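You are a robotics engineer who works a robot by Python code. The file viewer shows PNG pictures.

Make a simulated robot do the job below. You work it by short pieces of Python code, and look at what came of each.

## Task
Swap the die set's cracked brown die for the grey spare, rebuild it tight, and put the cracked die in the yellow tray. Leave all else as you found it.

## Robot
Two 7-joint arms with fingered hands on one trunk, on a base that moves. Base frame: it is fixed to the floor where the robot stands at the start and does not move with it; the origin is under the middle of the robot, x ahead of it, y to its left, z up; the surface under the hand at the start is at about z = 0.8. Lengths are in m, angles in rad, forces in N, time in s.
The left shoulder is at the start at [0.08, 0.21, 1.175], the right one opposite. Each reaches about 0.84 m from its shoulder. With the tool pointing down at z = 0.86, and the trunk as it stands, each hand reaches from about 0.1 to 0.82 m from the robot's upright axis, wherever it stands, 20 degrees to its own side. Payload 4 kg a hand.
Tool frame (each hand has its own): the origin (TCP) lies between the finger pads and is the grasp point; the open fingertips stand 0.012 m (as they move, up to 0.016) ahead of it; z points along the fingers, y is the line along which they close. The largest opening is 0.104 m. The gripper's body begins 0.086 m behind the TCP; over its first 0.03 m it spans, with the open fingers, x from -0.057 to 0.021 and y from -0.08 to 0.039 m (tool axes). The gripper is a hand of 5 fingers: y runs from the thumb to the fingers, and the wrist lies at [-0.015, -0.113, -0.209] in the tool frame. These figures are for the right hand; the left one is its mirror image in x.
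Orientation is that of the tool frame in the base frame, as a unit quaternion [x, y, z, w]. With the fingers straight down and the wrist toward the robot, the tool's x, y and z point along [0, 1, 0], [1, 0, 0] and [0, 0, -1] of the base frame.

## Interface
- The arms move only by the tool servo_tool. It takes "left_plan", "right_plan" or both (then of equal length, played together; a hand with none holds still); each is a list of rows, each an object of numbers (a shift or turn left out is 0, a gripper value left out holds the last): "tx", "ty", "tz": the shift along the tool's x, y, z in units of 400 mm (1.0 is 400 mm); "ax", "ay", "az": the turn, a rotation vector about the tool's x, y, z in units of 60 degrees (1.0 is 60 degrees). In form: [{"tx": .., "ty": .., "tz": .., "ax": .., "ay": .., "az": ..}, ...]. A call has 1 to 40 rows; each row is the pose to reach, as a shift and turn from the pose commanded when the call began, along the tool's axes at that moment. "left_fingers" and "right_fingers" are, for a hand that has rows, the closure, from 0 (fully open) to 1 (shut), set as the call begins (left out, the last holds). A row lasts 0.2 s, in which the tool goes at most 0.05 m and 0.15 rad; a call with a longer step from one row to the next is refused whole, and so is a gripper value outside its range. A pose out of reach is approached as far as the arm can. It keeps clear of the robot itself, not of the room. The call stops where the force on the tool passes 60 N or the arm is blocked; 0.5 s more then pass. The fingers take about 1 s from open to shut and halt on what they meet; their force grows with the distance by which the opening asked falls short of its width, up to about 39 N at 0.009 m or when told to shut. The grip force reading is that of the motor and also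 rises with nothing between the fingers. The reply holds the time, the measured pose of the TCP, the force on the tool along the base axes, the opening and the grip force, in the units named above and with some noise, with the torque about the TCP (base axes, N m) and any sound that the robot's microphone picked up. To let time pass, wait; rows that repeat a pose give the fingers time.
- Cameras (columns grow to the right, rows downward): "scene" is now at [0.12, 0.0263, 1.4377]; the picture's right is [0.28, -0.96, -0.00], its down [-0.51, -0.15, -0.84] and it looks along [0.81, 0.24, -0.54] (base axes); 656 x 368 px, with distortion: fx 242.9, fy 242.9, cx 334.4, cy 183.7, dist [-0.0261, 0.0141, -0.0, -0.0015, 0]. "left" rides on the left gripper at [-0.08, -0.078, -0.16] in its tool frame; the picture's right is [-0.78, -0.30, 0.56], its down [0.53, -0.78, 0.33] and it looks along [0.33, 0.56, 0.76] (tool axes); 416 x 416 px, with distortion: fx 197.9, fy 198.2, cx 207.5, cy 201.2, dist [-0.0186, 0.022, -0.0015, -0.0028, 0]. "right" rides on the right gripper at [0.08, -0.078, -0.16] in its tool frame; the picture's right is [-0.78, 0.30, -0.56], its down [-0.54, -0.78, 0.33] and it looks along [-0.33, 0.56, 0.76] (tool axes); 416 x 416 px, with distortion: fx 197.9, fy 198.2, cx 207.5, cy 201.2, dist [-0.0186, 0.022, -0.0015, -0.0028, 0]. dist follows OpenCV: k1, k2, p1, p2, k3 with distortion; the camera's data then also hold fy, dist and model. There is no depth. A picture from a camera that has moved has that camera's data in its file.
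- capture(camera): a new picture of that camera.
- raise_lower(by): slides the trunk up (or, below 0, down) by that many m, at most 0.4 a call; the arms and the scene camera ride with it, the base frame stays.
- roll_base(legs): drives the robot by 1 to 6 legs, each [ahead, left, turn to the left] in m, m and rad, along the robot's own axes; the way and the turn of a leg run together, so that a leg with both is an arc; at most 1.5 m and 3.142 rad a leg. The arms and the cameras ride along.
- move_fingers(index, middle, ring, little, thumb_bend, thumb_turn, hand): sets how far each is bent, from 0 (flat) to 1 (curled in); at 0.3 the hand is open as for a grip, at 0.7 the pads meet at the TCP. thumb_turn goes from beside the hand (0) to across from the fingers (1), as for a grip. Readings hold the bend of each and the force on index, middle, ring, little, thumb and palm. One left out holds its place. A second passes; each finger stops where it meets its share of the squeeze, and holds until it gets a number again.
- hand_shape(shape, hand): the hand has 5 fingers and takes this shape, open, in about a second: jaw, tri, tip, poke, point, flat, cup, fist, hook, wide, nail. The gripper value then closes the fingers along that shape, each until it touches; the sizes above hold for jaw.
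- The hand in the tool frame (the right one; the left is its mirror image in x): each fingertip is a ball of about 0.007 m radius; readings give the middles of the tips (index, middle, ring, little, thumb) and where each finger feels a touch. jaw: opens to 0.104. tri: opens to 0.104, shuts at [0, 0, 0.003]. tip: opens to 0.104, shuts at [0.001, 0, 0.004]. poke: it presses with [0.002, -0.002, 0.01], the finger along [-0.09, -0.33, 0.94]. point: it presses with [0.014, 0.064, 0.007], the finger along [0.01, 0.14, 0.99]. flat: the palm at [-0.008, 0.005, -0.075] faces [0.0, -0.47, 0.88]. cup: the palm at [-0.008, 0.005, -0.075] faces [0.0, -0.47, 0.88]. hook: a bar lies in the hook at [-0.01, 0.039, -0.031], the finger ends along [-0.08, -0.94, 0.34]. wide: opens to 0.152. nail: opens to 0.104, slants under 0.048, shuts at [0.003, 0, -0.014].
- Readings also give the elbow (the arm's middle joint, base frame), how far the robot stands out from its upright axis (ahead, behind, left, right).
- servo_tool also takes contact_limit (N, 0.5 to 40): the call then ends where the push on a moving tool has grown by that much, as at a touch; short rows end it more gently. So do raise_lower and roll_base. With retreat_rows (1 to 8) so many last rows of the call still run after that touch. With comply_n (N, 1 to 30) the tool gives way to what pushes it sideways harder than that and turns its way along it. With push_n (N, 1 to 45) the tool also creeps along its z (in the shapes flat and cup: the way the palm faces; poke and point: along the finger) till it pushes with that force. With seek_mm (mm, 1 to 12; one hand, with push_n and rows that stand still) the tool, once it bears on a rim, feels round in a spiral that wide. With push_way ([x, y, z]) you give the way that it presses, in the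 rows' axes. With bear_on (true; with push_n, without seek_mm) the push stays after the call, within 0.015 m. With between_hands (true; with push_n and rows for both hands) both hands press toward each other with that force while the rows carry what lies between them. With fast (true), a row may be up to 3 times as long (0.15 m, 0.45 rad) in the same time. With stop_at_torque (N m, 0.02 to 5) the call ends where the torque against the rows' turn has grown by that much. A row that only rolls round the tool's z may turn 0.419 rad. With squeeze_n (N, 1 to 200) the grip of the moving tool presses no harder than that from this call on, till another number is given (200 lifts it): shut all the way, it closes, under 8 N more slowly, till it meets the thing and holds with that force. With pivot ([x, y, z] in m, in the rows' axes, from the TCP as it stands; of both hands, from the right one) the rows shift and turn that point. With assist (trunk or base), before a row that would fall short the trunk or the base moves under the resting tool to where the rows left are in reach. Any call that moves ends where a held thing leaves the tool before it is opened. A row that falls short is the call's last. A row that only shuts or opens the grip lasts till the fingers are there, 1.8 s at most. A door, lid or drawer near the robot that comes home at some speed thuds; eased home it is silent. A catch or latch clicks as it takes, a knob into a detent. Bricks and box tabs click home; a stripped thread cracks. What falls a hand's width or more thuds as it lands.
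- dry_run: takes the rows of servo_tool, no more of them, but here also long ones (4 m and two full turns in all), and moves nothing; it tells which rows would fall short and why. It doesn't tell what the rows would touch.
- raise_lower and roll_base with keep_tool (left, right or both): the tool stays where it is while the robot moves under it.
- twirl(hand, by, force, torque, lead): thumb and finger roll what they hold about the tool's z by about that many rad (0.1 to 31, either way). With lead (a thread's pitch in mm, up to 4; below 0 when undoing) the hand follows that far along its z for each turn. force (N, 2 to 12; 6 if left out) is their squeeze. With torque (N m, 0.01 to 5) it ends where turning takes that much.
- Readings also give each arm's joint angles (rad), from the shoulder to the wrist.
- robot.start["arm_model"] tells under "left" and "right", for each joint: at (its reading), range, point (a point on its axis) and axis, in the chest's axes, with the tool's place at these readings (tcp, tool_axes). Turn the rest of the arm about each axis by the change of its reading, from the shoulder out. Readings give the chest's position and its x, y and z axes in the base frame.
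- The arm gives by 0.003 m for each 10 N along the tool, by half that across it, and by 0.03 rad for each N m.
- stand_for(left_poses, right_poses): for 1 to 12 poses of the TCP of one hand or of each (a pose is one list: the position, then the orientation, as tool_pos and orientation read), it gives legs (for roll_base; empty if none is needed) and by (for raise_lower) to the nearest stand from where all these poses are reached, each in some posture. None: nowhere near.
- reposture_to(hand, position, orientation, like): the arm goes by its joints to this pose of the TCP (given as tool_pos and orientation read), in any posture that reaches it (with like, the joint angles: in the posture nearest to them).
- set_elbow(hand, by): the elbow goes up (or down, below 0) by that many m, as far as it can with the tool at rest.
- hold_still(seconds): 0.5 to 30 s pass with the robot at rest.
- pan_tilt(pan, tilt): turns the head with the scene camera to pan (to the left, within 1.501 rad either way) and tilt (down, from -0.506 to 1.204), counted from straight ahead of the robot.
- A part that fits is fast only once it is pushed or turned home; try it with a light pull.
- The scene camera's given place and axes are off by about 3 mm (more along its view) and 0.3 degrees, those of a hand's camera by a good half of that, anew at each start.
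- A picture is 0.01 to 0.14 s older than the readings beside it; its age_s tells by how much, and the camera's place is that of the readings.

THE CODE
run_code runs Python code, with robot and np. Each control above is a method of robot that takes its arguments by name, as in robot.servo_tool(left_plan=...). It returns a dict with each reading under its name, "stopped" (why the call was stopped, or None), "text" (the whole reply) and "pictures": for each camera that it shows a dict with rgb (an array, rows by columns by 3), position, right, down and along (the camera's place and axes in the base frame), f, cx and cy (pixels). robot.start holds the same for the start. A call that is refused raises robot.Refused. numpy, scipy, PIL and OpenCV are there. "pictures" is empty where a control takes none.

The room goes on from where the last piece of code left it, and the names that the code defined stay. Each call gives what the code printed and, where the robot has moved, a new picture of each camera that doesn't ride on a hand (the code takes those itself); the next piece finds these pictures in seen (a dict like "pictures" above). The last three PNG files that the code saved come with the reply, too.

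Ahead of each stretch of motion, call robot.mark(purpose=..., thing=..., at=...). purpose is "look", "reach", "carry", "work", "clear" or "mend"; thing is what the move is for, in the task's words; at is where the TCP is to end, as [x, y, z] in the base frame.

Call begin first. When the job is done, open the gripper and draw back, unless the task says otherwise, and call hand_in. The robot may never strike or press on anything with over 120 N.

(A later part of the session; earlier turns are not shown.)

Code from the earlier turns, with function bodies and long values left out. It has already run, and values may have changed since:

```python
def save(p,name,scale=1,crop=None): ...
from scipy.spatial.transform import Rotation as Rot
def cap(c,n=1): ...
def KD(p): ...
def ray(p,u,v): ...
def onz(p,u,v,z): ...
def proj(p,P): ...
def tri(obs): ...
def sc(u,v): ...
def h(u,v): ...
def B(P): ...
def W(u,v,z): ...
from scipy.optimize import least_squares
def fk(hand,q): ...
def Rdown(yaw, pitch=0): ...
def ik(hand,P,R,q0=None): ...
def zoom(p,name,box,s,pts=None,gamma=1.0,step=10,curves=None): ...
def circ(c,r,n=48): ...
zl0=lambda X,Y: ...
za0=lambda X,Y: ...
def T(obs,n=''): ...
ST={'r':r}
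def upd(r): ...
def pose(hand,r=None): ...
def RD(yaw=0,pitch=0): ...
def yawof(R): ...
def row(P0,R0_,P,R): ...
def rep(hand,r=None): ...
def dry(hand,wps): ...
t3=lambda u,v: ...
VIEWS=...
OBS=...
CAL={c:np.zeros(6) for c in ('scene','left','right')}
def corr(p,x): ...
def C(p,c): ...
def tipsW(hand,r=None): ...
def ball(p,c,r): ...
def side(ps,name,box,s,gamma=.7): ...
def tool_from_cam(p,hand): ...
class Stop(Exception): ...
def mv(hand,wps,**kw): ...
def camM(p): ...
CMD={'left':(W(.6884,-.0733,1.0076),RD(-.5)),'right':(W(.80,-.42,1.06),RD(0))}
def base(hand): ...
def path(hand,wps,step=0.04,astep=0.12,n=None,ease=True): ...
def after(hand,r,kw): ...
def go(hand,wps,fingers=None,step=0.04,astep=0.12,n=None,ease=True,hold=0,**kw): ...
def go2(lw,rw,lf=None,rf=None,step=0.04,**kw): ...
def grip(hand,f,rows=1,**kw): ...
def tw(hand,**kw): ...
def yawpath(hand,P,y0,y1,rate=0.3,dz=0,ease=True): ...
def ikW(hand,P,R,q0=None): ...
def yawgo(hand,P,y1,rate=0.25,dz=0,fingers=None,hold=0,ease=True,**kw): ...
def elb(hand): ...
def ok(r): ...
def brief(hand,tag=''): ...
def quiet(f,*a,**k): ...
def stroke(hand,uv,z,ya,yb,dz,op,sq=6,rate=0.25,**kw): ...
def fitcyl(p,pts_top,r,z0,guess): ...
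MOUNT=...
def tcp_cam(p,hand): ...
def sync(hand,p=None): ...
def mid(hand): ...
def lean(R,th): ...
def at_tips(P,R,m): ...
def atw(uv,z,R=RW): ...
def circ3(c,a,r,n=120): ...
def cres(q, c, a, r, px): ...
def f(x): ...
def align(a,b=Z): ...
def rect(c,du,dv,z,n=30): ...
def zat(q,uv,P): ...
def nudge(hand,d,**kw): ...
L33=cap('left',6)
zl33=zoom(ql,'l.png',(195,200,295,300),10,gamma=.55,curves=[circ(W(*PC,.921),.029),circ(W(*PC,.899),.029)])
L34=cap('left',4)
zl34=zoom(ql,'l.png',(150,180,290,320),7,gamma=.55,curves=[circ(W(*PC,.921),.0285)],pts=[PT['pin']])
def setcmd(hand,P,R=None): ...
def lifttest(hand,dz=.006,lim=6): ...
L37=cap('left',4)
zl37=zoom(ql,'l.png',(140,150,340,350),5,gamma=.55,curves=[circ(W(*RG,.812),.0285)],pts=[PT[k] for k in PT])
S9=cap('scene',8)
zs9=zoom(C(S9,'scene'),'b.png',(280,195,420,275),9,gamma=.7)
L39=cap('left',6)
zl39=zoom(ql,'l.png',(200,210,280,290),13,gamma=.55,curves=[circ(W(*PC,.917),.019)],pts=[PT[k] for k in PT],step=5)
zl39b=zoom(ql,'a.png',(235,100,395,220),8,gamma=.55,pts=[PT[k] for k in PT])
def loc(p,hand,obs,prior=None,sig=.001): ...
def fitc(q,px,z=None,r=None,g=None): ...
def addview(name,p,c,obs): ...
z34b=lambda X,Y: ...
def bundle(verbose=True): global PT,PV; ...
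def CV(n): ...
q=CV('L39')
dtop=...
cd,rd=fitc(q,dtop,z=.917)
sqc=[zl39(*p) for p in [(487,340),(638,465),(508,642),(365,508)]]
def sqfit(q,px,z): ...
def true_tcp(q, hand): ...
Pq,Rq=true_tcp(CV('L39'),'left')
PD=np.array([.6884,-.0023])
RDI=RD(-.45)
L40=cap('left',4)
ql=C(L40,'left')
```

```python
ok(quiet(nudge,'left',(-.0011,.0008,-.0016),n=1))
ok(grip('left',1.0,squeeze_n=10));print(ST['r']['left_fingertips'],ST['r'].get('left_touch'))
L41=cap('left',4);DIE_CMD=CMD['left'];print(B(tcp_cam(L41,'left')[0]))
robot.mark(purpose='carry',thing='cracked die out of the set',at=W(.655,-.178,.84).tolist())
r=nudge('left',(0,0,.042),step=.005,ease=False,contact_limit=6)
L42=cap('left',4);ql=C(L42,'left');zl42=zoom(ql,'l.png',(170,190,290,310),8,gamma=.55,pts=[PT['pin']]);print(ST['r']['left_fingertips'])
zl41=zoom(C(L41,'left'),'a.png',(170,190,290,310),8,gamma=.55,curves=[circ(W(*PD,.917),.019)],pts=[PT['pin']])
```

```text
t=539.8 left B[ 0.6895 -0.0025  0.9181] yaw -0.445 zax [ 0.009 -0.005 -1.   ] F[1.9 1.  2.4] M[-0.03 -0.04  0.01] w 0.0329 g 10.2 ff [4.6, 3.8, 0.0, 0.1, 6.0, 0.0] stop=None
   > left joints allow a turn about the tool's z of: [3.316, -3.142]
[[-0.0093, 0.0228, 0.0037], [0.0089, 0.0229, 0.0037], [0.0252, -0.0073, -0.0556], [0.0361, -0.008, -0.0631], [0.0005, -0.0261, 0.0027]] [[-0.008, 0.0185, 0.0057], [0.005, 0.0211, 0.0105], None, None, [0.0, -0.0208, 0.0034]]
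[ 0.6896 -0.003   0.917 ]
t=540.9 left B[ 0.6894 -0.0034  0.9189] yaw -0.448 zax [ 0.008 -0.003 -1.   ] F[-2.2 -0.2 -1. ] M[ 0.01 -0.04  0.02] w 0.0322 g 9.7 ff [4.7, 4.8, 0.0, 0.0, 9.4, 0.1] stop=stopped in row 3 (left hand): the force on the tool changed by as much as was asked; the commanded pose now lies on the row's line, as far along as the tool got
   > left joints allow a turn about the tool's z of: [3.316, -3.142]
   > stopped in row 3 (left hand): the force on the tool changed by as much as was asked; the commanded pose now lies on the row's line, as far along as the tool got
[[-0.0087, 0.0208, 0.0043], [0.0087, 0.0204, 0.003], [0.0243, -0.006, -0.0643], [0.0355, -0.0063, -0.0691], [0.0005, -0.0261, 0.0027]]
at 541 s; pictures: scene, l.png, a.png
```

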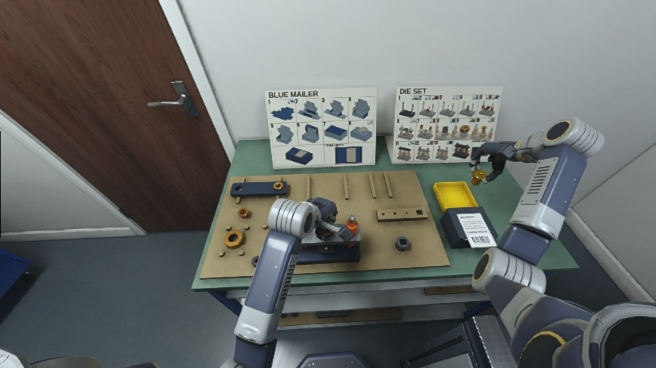

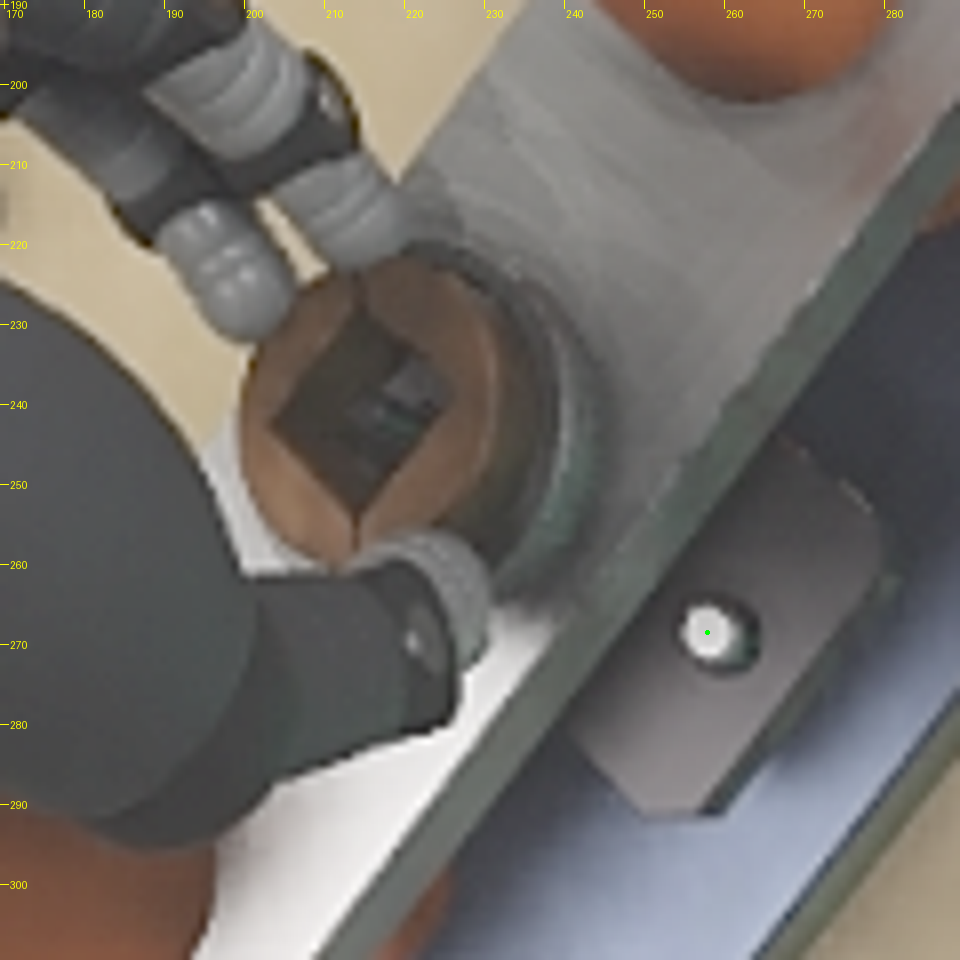

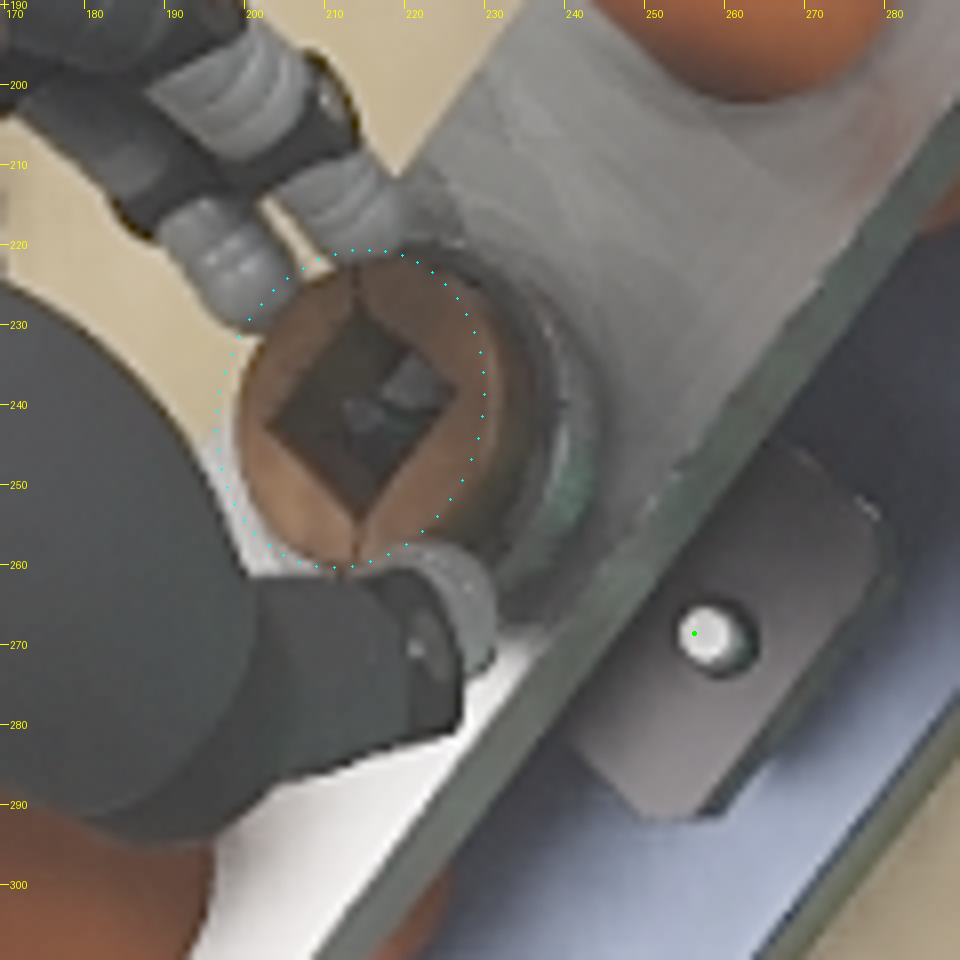

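```python
Pc,Rc=DIE_CMD;setcmd('left',Pc+[0,0,.002],Rc)
r=go('left',[(Pc+W(-.0007,0,.006),Rc),(Pc+W(-.0007,0,.044),Rc)],step=.005,ease=False,contact_limit=9)
L42=cap('left',4);ql=C(L42,'left');zl42=zoom(ql,'l.png',(170,190,290,310),8,gamma=.55,pts=[PT['pin']]);print(ST['r']['left_fingertips'],ST['r'].get('left_touch'))
```

```text
t=543.1 left B[ 0.6913 -0.0017  0.9606] yaw -0.445 zax [ 0.008 -0.003 -1.   ] F[ 1.   0.3 -2.8] M[-0.02  0.    0.01] w 0.0314 g 9.8 ff [5.0, 3.7, 0.0, 0.1, 8.2, 0.0] stop=None
   > left joints allow a turn about the tool's z of: [3.491, -3.142]
[[-0.0087, 0.0208, 0.0043], [0.0097, 0.0216, 0.0038], [0.0252, -0.0055, -0.0654], [0.0371, -0.0063, -0.0707], [0.0002, -0.0249, 0.0026]] [[-0.0067, 0.0171, 0.0038], [0.0074, 0.0166, 0.004], None, None, [0.0004, -0.0198, 0.0036]]
at 543 s; pictures: scene, l.png
```

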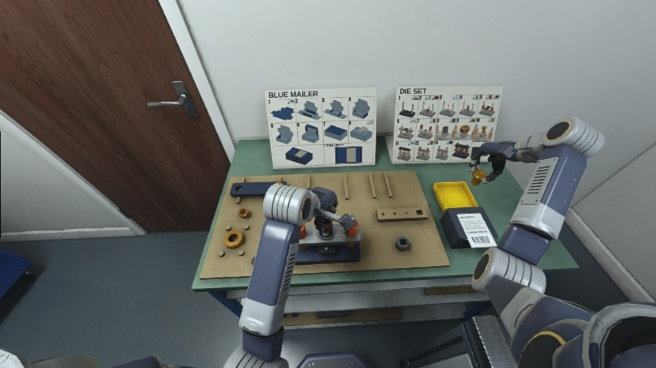

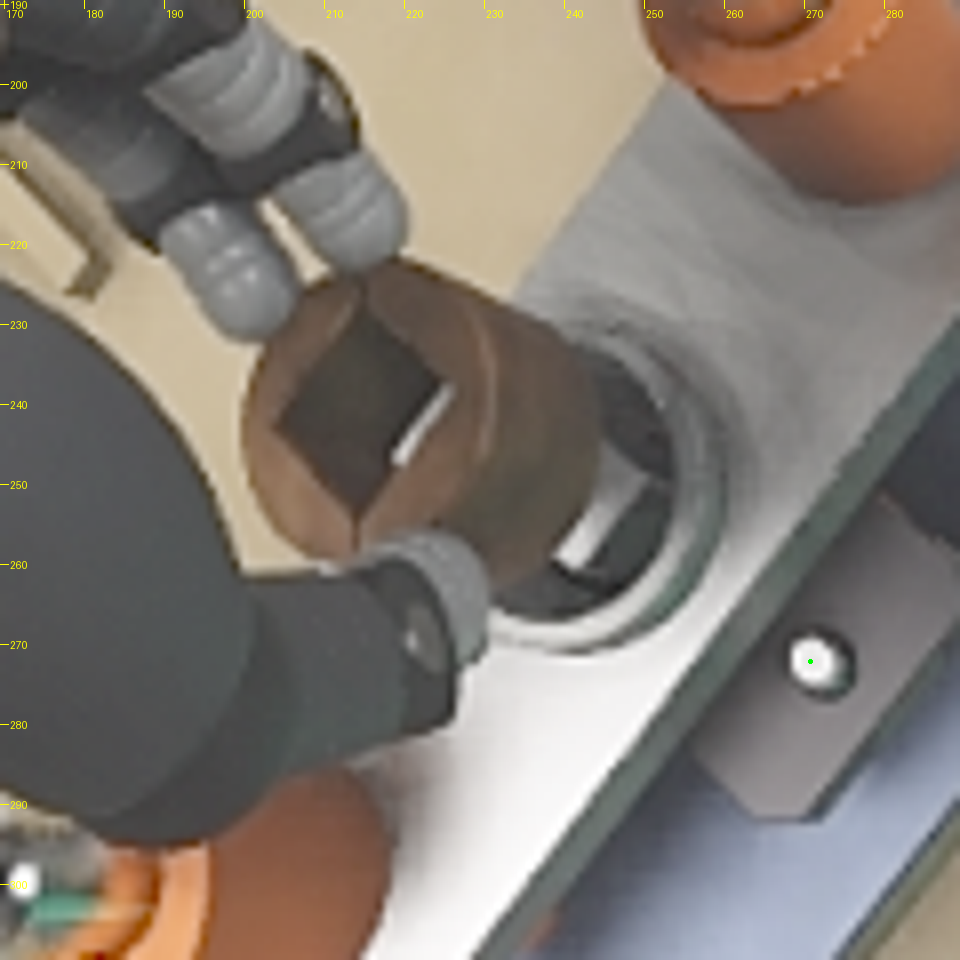

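```python
CD=np.array([.655,-.178])
wp=[(W(.685,-.005,1.01),RDI),(W(.665,-.075,1.035),RD(-.4)),(W(.656,-.17,.985),RD(-.25)),(W(*CD,.93),RD(-.25)),(W(*CD,.855),RD(-.25))]
t=robot.dry_run(left_plan=path('left',wp,step=.03))['text'];print(t);assert t.startswith('every')
mv('left',wp,step=.03,hold=1);elb('left')
L43=cap('left',4);ql=C(L43,'left');zl43=zoom(ql,'l.png',(150,130,350,330),5,gamma=.55,pts=[PT[k] for k in PT]);print(B(tcp_cam(L43,'left')[0]))
S10=cap('scene',8);zs10=zoom(C(S10,'scene'),'b.png',(280,195,420,275),9,gamma=.7)
```

```text
every row is in reach
left fingertips at the last pose, as now bent (base frame): [[0.704, -0.035, 0.851], [0.704, -0.017, 0.851], [0.678, -0.001, 0.921], [0.678, 0.011, 0.926], [0.658, -0.025, 0.852]]
t=546.6 left B[ 0.6619 -0.1798  0.8533] yaw -0.250 zax [ 0.002  0.001 -1.   ] F[ 0.6  0.2 -3. ] M[-0.01  0.02 -0.02] w 0.0314 g 10.0 ff [5.2, 3.2, 0.0, 0.0, 8.1, 0.0] stop=None
   > left joints allow a turn about the tool's z of: [2.094, -1.222]
elbow [0.3559 0.081  1.0085] [-1.166, 0.538, 0.349, 1.187, -0.559, -1.162, 0.654]
[ 0.6624 -0.1803  0.8543]
at 547 s; pictures: scene, l.png, b.png
```

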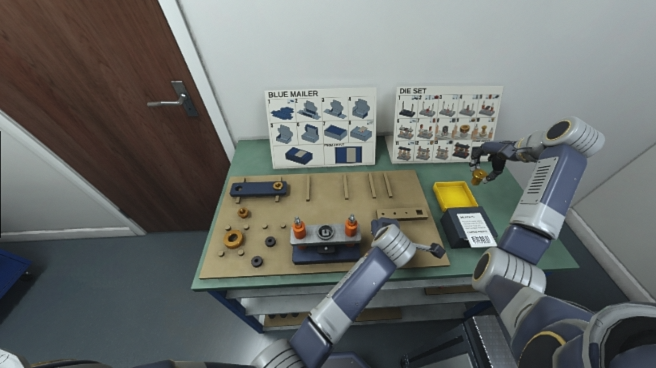

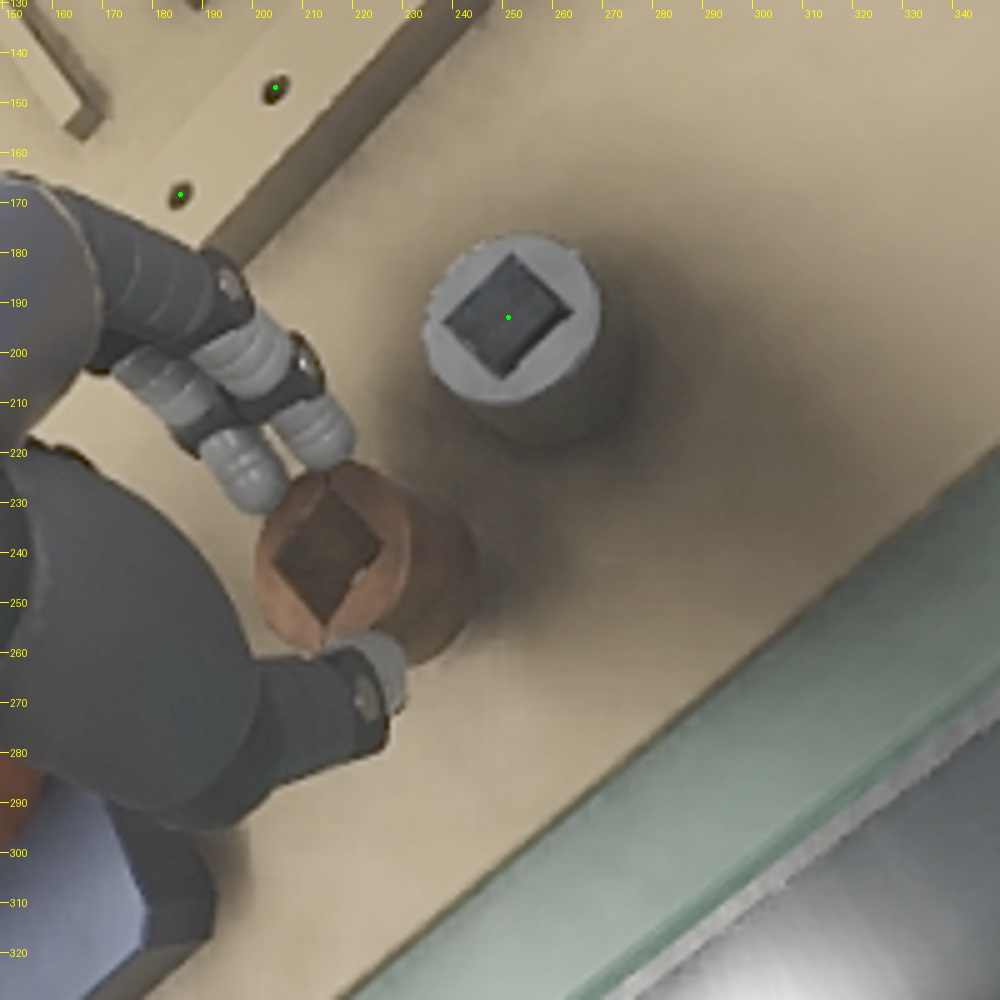

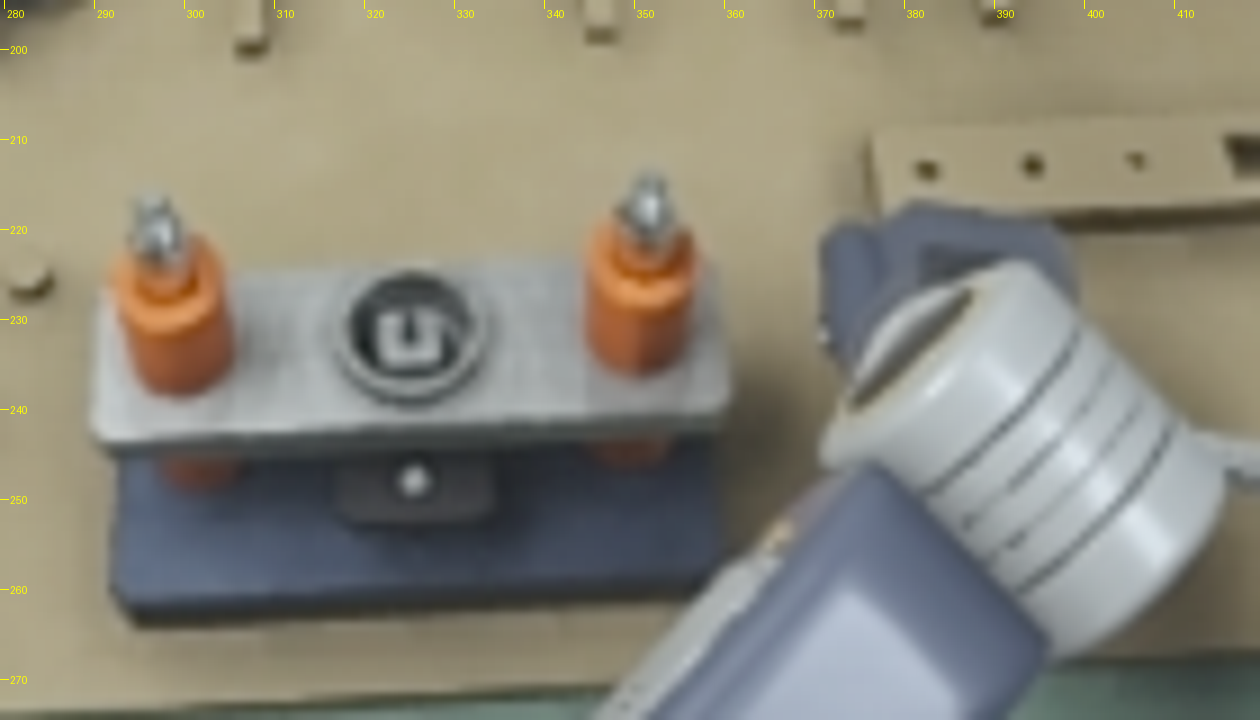

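```python
setcmd('left',W(.6621,-.180,.854))
r=quiet(go,'left',[(W(.659,-.178,.848),None),(W(.659,-.178,.836),None)],step=.002,ease=False,contact_limit=4.5);brief('left');assert r['stopped']
p=cap('left');CD_PUT=(pose('left')[0]+tcp_cam(p,'left')[0])/2;setcmd('left',CD_PUT,RD(-.25));print(B(CD_PUT))
robot.mark(purpose='clear',thing='cracked die on the board',at=(CD_PUT+[0,0,.03]).tolist())
ok(quiet(grip,'left',.48,squeeze_n=10));brief('left')
q,_,_=loc(L43,'left',dict(h1=zl43(180,195),h2=zl43(276,90)),prior=W(.6621,-.180,.854))
cs,rs=fitc(q,[zl43(*p) for p in [(424,325),(440,275),(480,242),(530,232),(580,250),(602,295),(590,350),(550,390),(500,403),(450,385)]],z=.8405)
sqfit(q,[zl43(*p) for p in [(513,252),(574,313),(503,381),(443,321)]],.8405)
SP=B(cs)[:2]
robot.mark(purpose='reach',thing='grey spare die',at=W(*SP,.838).tolist())
wp=[(CD_PUT+[0,0,.022],RD(-.25)),(W(.669,-.21,.876),RD(-.35)),(W(*SP,.866),RDI)]
t=robot.dry_run(left_plan=path('left',wp,step=.02))['text'];print(t);assert t.startswith('every')
mv('left',wp,step=.02,hold=1)
L44=cap('left',4);ql=C(L44,'left');zl44=zoom(ql,'l.png',(170,130,290,310),6,gamma=.55,curves=[circ(cs,.019)],pts=[PT[k] for k in ('h1','h2','h3','sq')]);print(B(tcp_cam(L44,'left')[0]))
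```

```text
t=549.1 B[ 0.6576 -0.1785  0.8428] yaw -0.25 F[ 0.3 -0.3 -1.6] M[ 0.01 -0.03 -0.02] w 0.032 ff [5.6, 3.9, 0.0, 0.0, 8.7, 0.0] el [0.35 0.09 1.01] stopped in row 10 (left hand): the force on the tool changed by as much as was asked; the commanded pose now lies on the row's line, as far along as the tool got []
[ 0.6571 -0.1782  0.8434]
 t=550.6 B[ 0.6576 -0.178   0.8423] yaw -0.25 F[0.4 0.7 0.2] M[-0.02 -0.03  0.02] w 0.0537 ff [0.1, 0.1, 0.0, 0.0, 0.0, 0.1] el [0.36 0.09 1.  ] None []
loc [ 0.6625 -0.1805  0.8545] shift [ 0.0002 -0.0002  0.0002] res px [ 0.1  0.1 -0.1 -0.2]
circle [ 0.6771 -0.2376  0.8405] 0.0189 rms mm 0.39
square [ 0.677  -0.2372] side 0.0199035908820903 yaw -0.016
every row is in reach
left fingertips at the last pose, as now bent (base frame): [[0.744, -0.094, 0.862], [0.748, -0.076, 0.862], [0.712, -0.052, 0.923], [0.713, -0.04, 0.929], [0.679, -0.07, 0.863]]
t=552.3 left B[ 0.6763 -0.2358  0.8664] yaw -0.440 zax [ 0.001  0.003 -1.   ] F[-0.2 -0.1  0.3] M[0.01 0.01 0.02] w 0.0537 g 0.0 ff [0.1, 0.1, 0.1, 0.0, 0.0, 0.1] stop=None
   > left joints allow a turn about the tool's z of: [1.571, -1.047]
[ 0.6768 -0.2362  0.8667]
at 552 s; pictures: scene, l.png
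```

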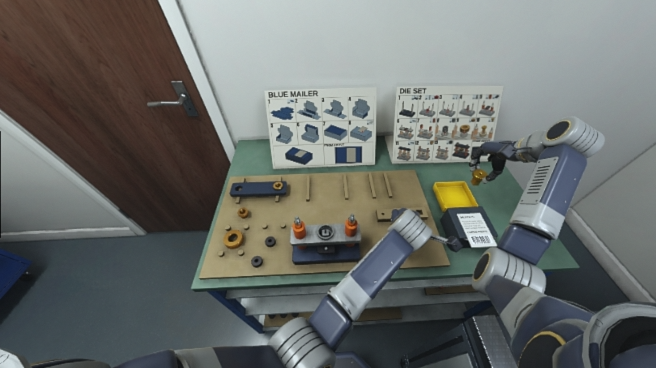

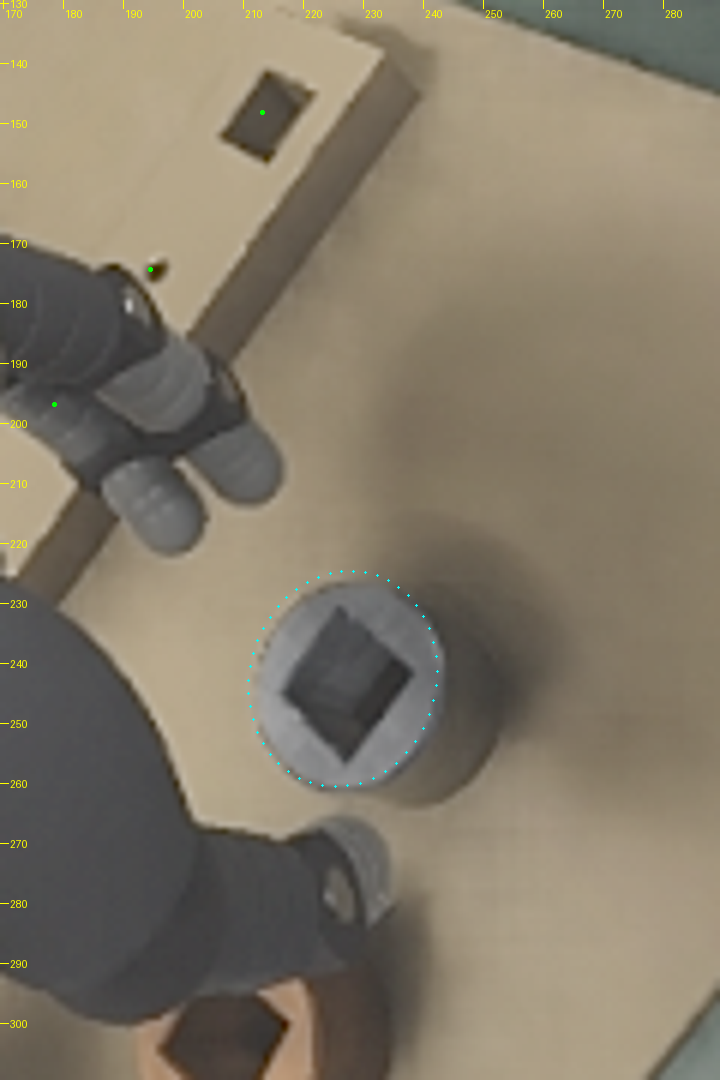

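```python
ok(quiet(go,'left',[(W(SP[0]+.0005,SP[1]-.0012,.8372),RDI)],step=.012,hold=1));brief('left')
ok(grip('left',1.0,squeeze_n=12));print(ST['r']['left_fingertips'])
L45=cap('left',6);zl45=zoom(C(L45,'left'),'a.png',(185,205,255,275),12,gamma=.5,step=5);print(B(tcp_cam(L45,'left')[0]))
robot.mark(purpose='carry',thing='spare die into the set',at=W(*PD,.915).tolist())
wp=[(W(SP[0],SP[1],.875),RDI),(W(.672,-.20,.99),RDI),(W(.675,-.09,1.04),RDI),(W(.685,-.01,1.02),RDI),(W(*PD,.99),RDI),(W(*PD,.95),RDI)]
t=robot.dry_run(left_plan=path('left',wp,step=.035))['text'];print(t);assert t.startswith('every')
mv('left',wp,step=.035,hold=2);elb('left')
L46=cap('left',8);ql=C(L46,'left');zl46=zoom(ql,'l.png',(185,200,285,300),10,gamma=.5,step=5,curves=[circ(W(*PD,.907),.0192),circ(W(*PD,.907),.023)],pts=[PT['pin']]);print(B(tcp_cam(L46,'left')[0]))
zl46b=zoom(ql,'b.png',(215,80,335,200),8,gamma=.55,pts=[PT[k] for k in PT])
```

```text
t=553.5 B[ 0.6778 -0.2373  0.8365] yaw -0.45 F[-0.1  0.5 -0.4] M[ 0.01 -0.02 -0.02] w 0.0537 ff [0.0, 0.0, 0.0, 0.0, 0.0, 0.0] el [0.38 0.05 1.03] None []
t=556.0 left B[ 0.6783 -0.2378  0.8364] yaw -0.442 zax [ 0.003 -0.001 -1.   ] F[-0.9  0.1 -0.4] M[-0.03 -0.    0.  ] w 0.0302 g 11.3 ff [5.3, 4.1, 0.0, 0.0, 9.6, 0.1] stop=None
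   > left joints allow a turn about the tool's z of: [1.571, -0.873]
[[-0.0086, 0.0198, 0.0039], [0.0088, 0.0208, 0.0025], [0.0244, -0.0059, -0.065], [0.037, -0.0063, -0.0701], [-0.0004, -0.026, 0.0029]]
[ 0.6784 -0.2372  0.8375]
every row is in reach
left fingertips at the last pose, as now bent (base frame): [[0.687, 0.141, 0.945], [0.692, 0.158, 0.946], [0.669, 0.18, 1.014], [0.671, 0.191, 1.019], [0.644, 0.159, 0.946]]
t=560.1 left B[ 0.6866 -0.0004  0.9521] yaw -0.445 zax [ 0.005 -0.002 -1.   ] F[ 0.7 -0.2 -2.5] M[0.   0.02 0.  ] w 0.0295 g 11.9 ff [6.2, 5.3, 0.0, 0.0, 11.1, 0.1] stop=None
   > left joints allow a turn about the tool's z of: [3.491, -3.142]
elbow [0.3535 0.139  0.9823] [-0.901, 0.351, 0.504, 1.824, -0.124, -1.475, -0.103]
[ 0.6857 -0.001   0.9505]
at 560 s; pictures: scene, a.png, l.png, b.png
```

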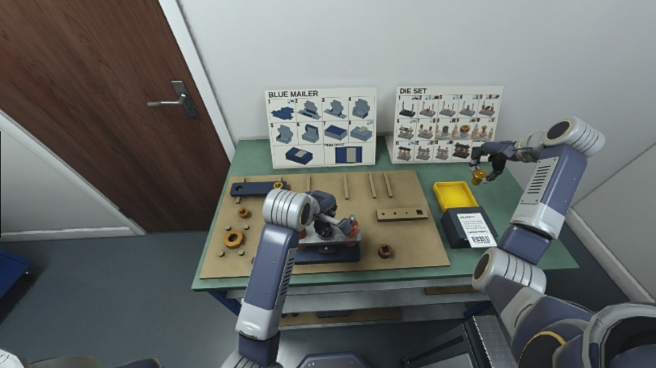

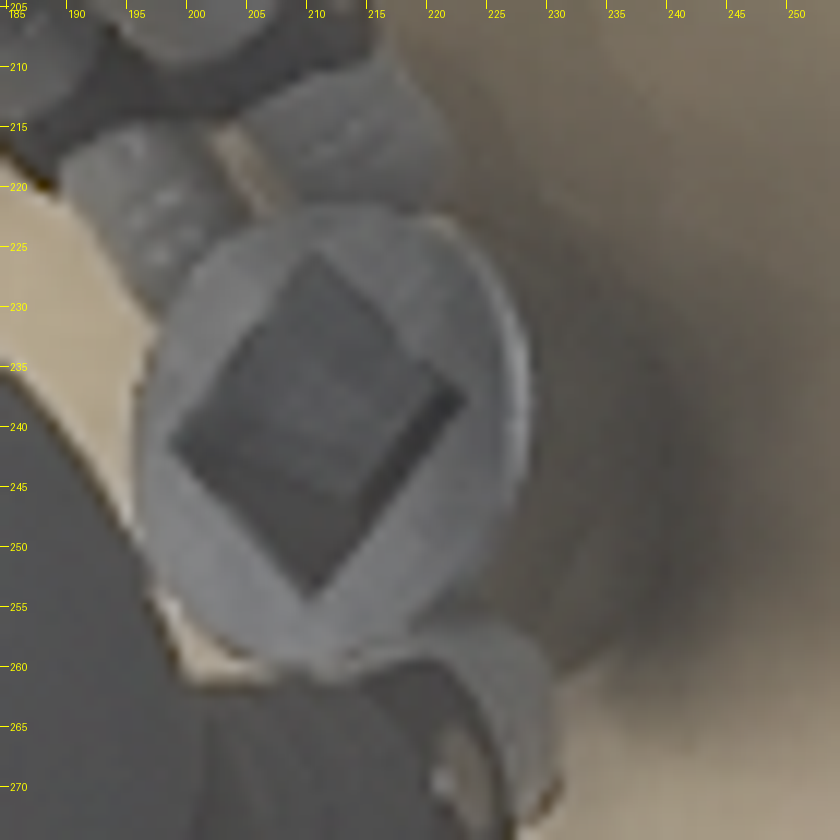

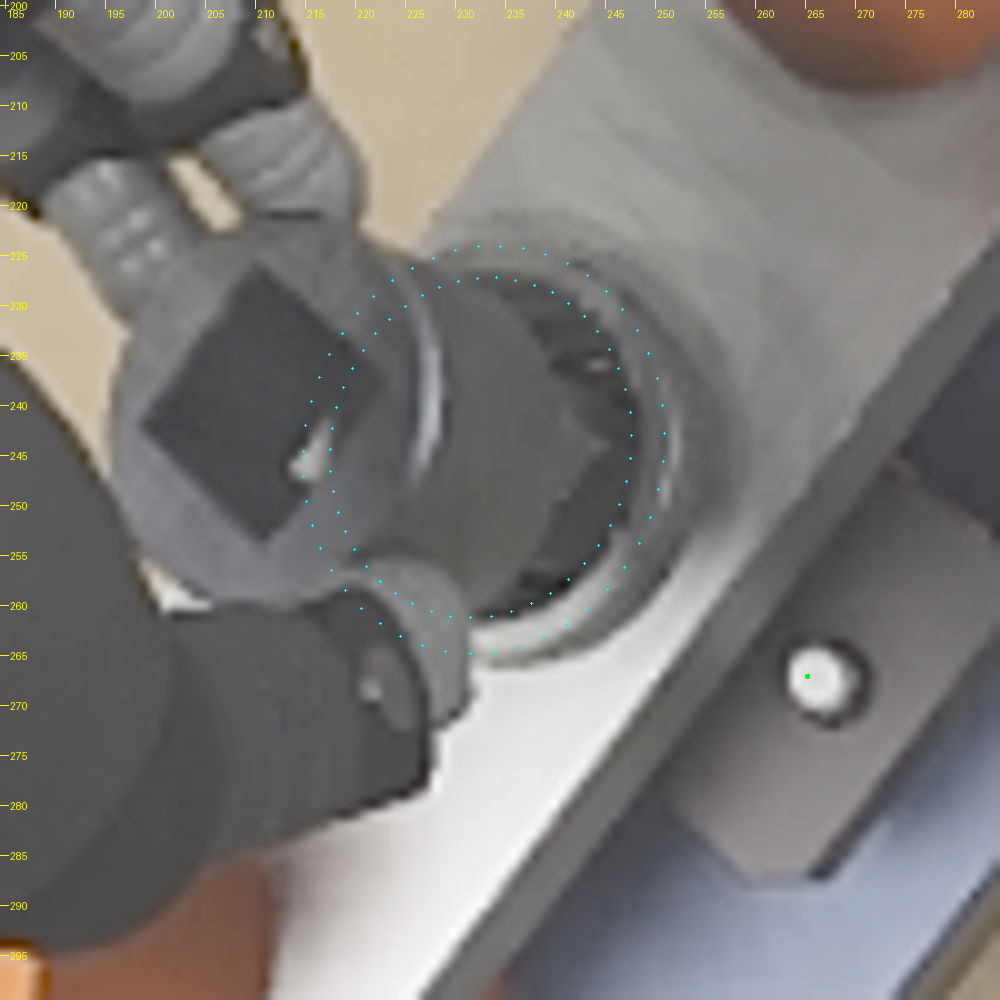

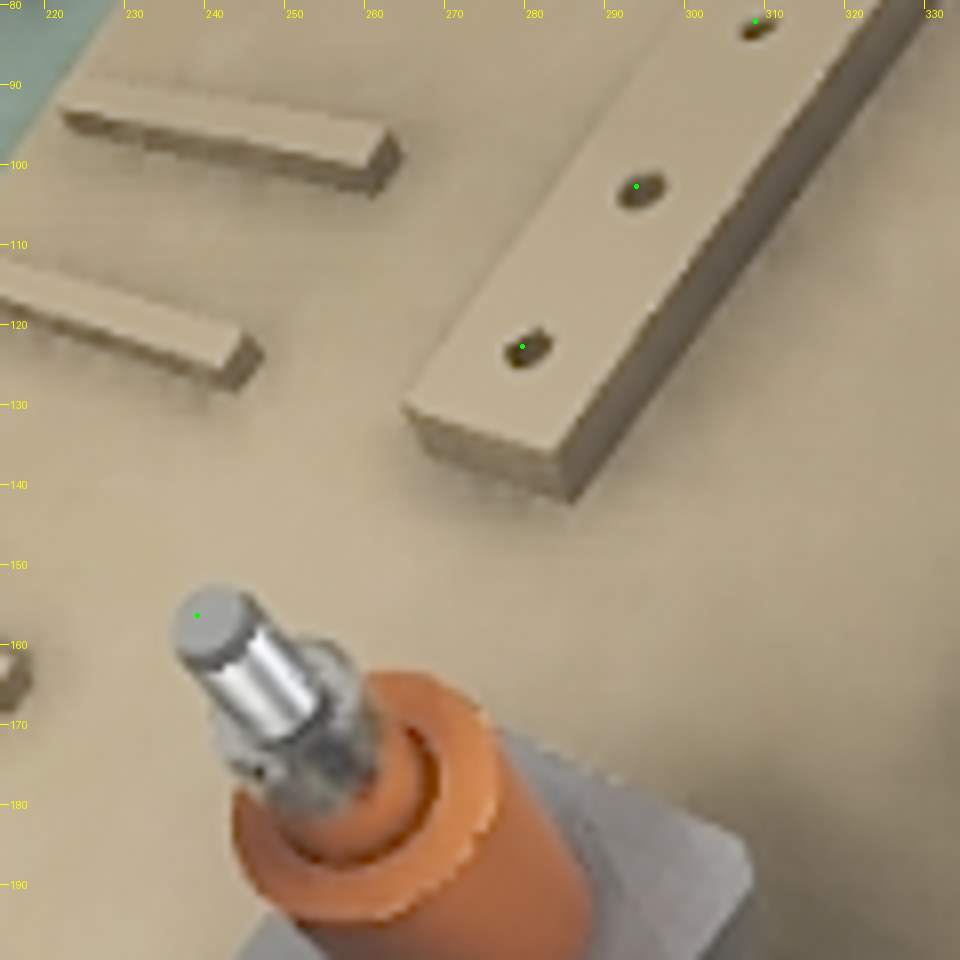

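```python
q,Pt,Rt=loc(L46,'left',dict(pin=zl46(818,680),postR=zl46b(212,622),h1=zl46b(528,348),h2=zl46b(642,191),h3=zl46b(757,28)))
zt=Pt[2]+.0035
ct,rt=fitc(q,[zl46(*p) for p in [(110,450),(125,350),(230,235),(300,215),(375,245),(425,305),(445,390),(430,470),(270,602),(200,590),(140,540)]],z=zt)
c2,ang=sqfit(q,[zl46(*p) for p in [(260,262),(388,382),(265,543),(138,425)]],zt)
cb,_=fitc(q,[zl46(*p) for p in [(470,272),(520,315),(555,380),(562,450),(545,515),(510,570),(470,598)]],z=zt-.028,r=.019)
cbo,rb=fitc(q,[zl46(*p) for p in [(500,276),(570,300),(620,360),(641,440),(630,520),(590,580),(530,612),(480,620)]],z=.907,r=.0195)
zoom(q,'l.png',(185,200,285,300),10,gamma=.5,step=5,curves=[circ(ct,.019),circ(ct-[0,0,.028],.019),circ(W(*PD,.907),.0195),circ(W(*PD,.907),.023)]);
```

```text
loc [ 0.6863 -0.0006  0.9521] shift [0.0006 0.0004 0.0015] res px [ 0.  -0.1 -0.2  0.  -0.   0.3 -0.  -0.   0.4 -0.2]
circle [ 0.6839 -0.0001  0.9556] 0.0184 rms mm 0.29
square [0.6848 0.0002] side 0.019441903220155085 yaw -0.005
circle [ 0.6866 -0.0002  0.9276] 0.019 rms mm 0.2
circle [ 0.6887 -0.002   0.907 ] 0.0195 rms mm 0.34
at 560 s; pictures: l.png
```

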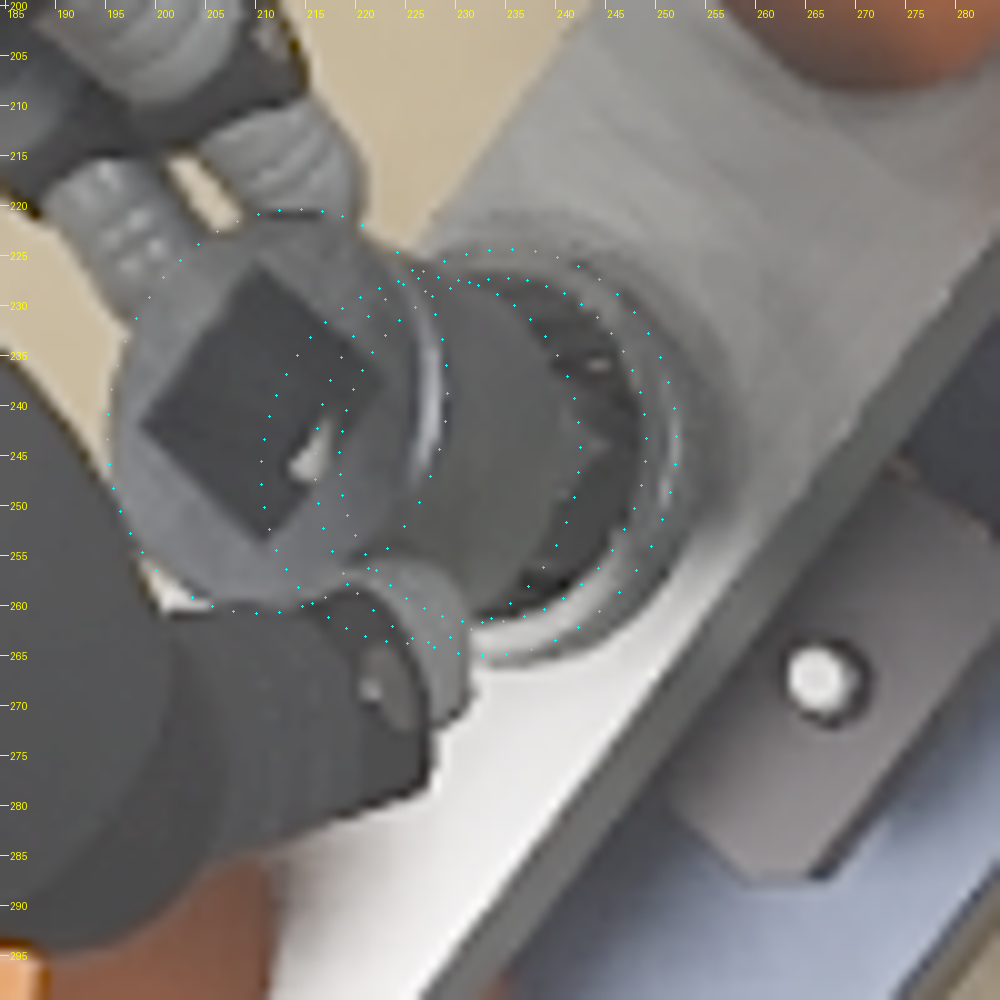

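```python
setcmd('left',Pt)
tgt=Pt+W(.0037,-.0022,0)
ok(quiet(go,'left',[(np.r_[tgt[:2],.9375],None)],step=.006,hold=1));brief('left')
L47=cap('left',4);ql=C(L47,'left');zl47=zoom(ql,'a.png',(185,200,285,300),9,gamma=.5,step=5,pts=[PT['pin']])
r=go('left',[(np.r_[tgt[:2],.9135],None)],step=.002,ease=False,contact_limit=5)
L48=cap('left',4);ql=C(L48,'left');zl48=zoom(ql,'l.png',(185,200,285,300),9,gamma=.5,step=5,curves=[circ(W(*PD,.917),.0187)],pts=[PT['pin']]);print(B(tcp_cam(L48,'left')[0]),r.get('left_touch'))
```

```text
t=561.2 B[ 0.6911 -0.0022  0.9345] yaw -0.45 F[-0.6  1.1 -3.1] M[-0.01  0.03 -0.03] w 0.0295 ff [6.3, 5.4, 0.0, 0.1, 11.0, 0.0] el [0.35 0.14 0.98] None []
t=562.7 left B[ 0.6894 -0.0039  0.9314] yaw -0.445 zax [ 0.005 -0.002 -1.   ] F[-0.3 -0.4 -1.6] M[-0.02 -0.04 -0.02] w 0.0293 g 12.0 ff [6.6, 4.8, 0.0, 0.0, 11.1, 0.0] stop=stopped in row 5 (left hand): the force on the tool changed by as much as was asked; the commanded pose now lies on the row's line, as far along as the tool got
   > left joints allow a turn about the tool's z of: [3.491, -3.142]
   > stopped in row 5 (left hand): the force on the tool changed by as much as was asked; the commanded pose now lies on the row's line, as far along as the tool got
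[ 0.6908 -0.0034  0.9336] [[-0.0074, 0.0159, 0.0036], [0.0075, 0.0154, 0.004], None, None, [-0.0004, -0.0205, 0.0034]]
at 563 s; pictures: scene, a.png, l.png
```

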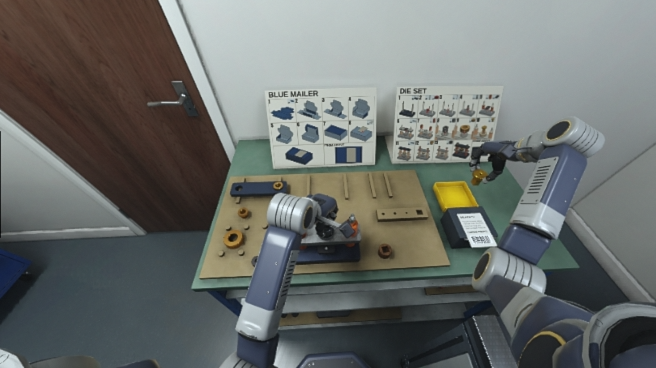

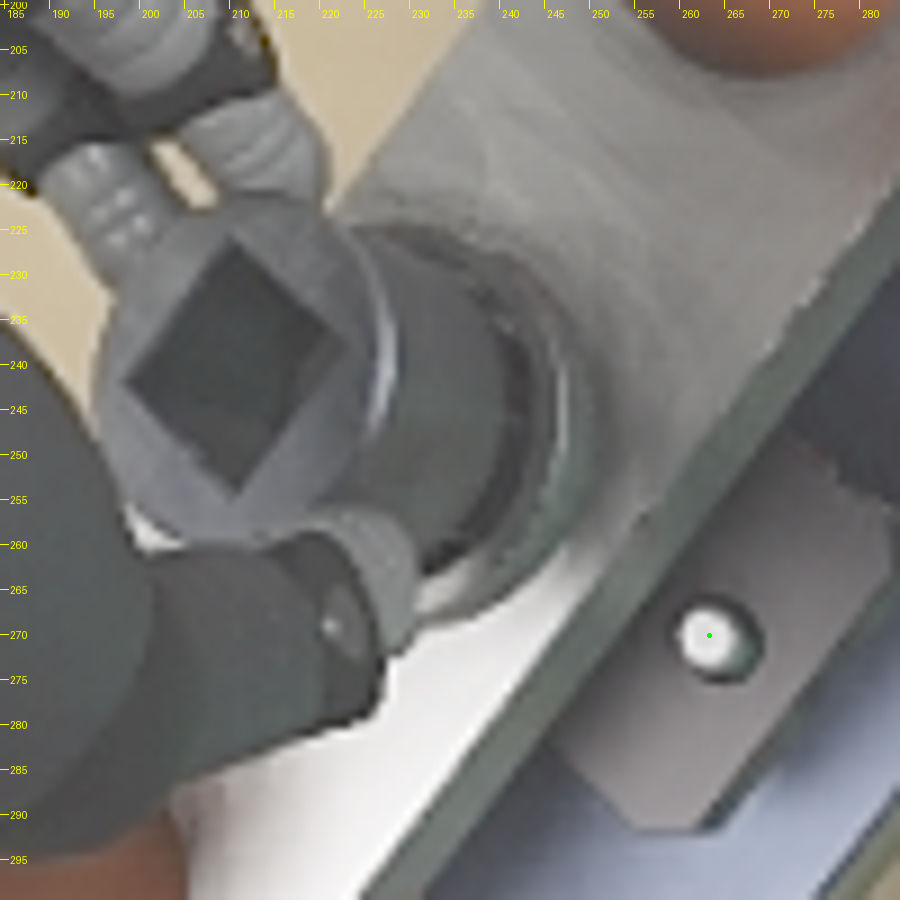

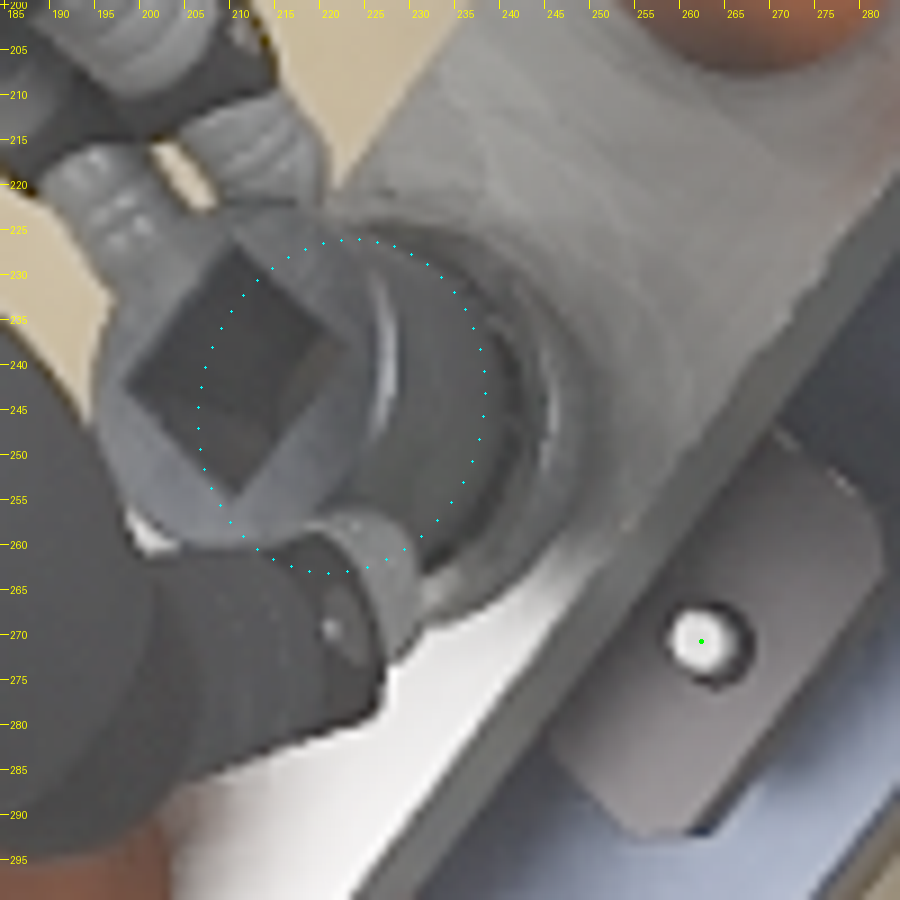

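```python
L48=cap('left',10);ql=C(L48,'left')
zl48=zoom(ql,'l.png',(215,215,260,275),17,gamma=.45,step=5,curves=[circ(W(*PD,.907),.0195),circ(W(*PD,.907),.023)])
c2,ang=sqfit(ql,[(185+X/9-.5,200+Y/9-.5) for X,Y in [(235,241),(349,347),(238,497),(124,387)]],.9365)
# for comparison the old die, seated, seen from the same kind of pose
sqfit(C(L42,'left'),[zl42(*p) for p in [(362,303),(455,388),(358,518),(272,428)]],.9605-.0015)
zoom(C(L42,'left'),'a.png',(215,220,270,280),15,gamma=.45,step=5,curves=[circ(W(*PD,.907),.0195),circ(W(*PD,.907),.023)]);
```

```text
square [ 0.6893 -0.002 ] side 0.01959854200684373 yaw -0.006
square [ 0.6888 -0.0026] side 0.01845326932689101 yaw -0.008
at 563 s; pictures: l.png, a.png
```

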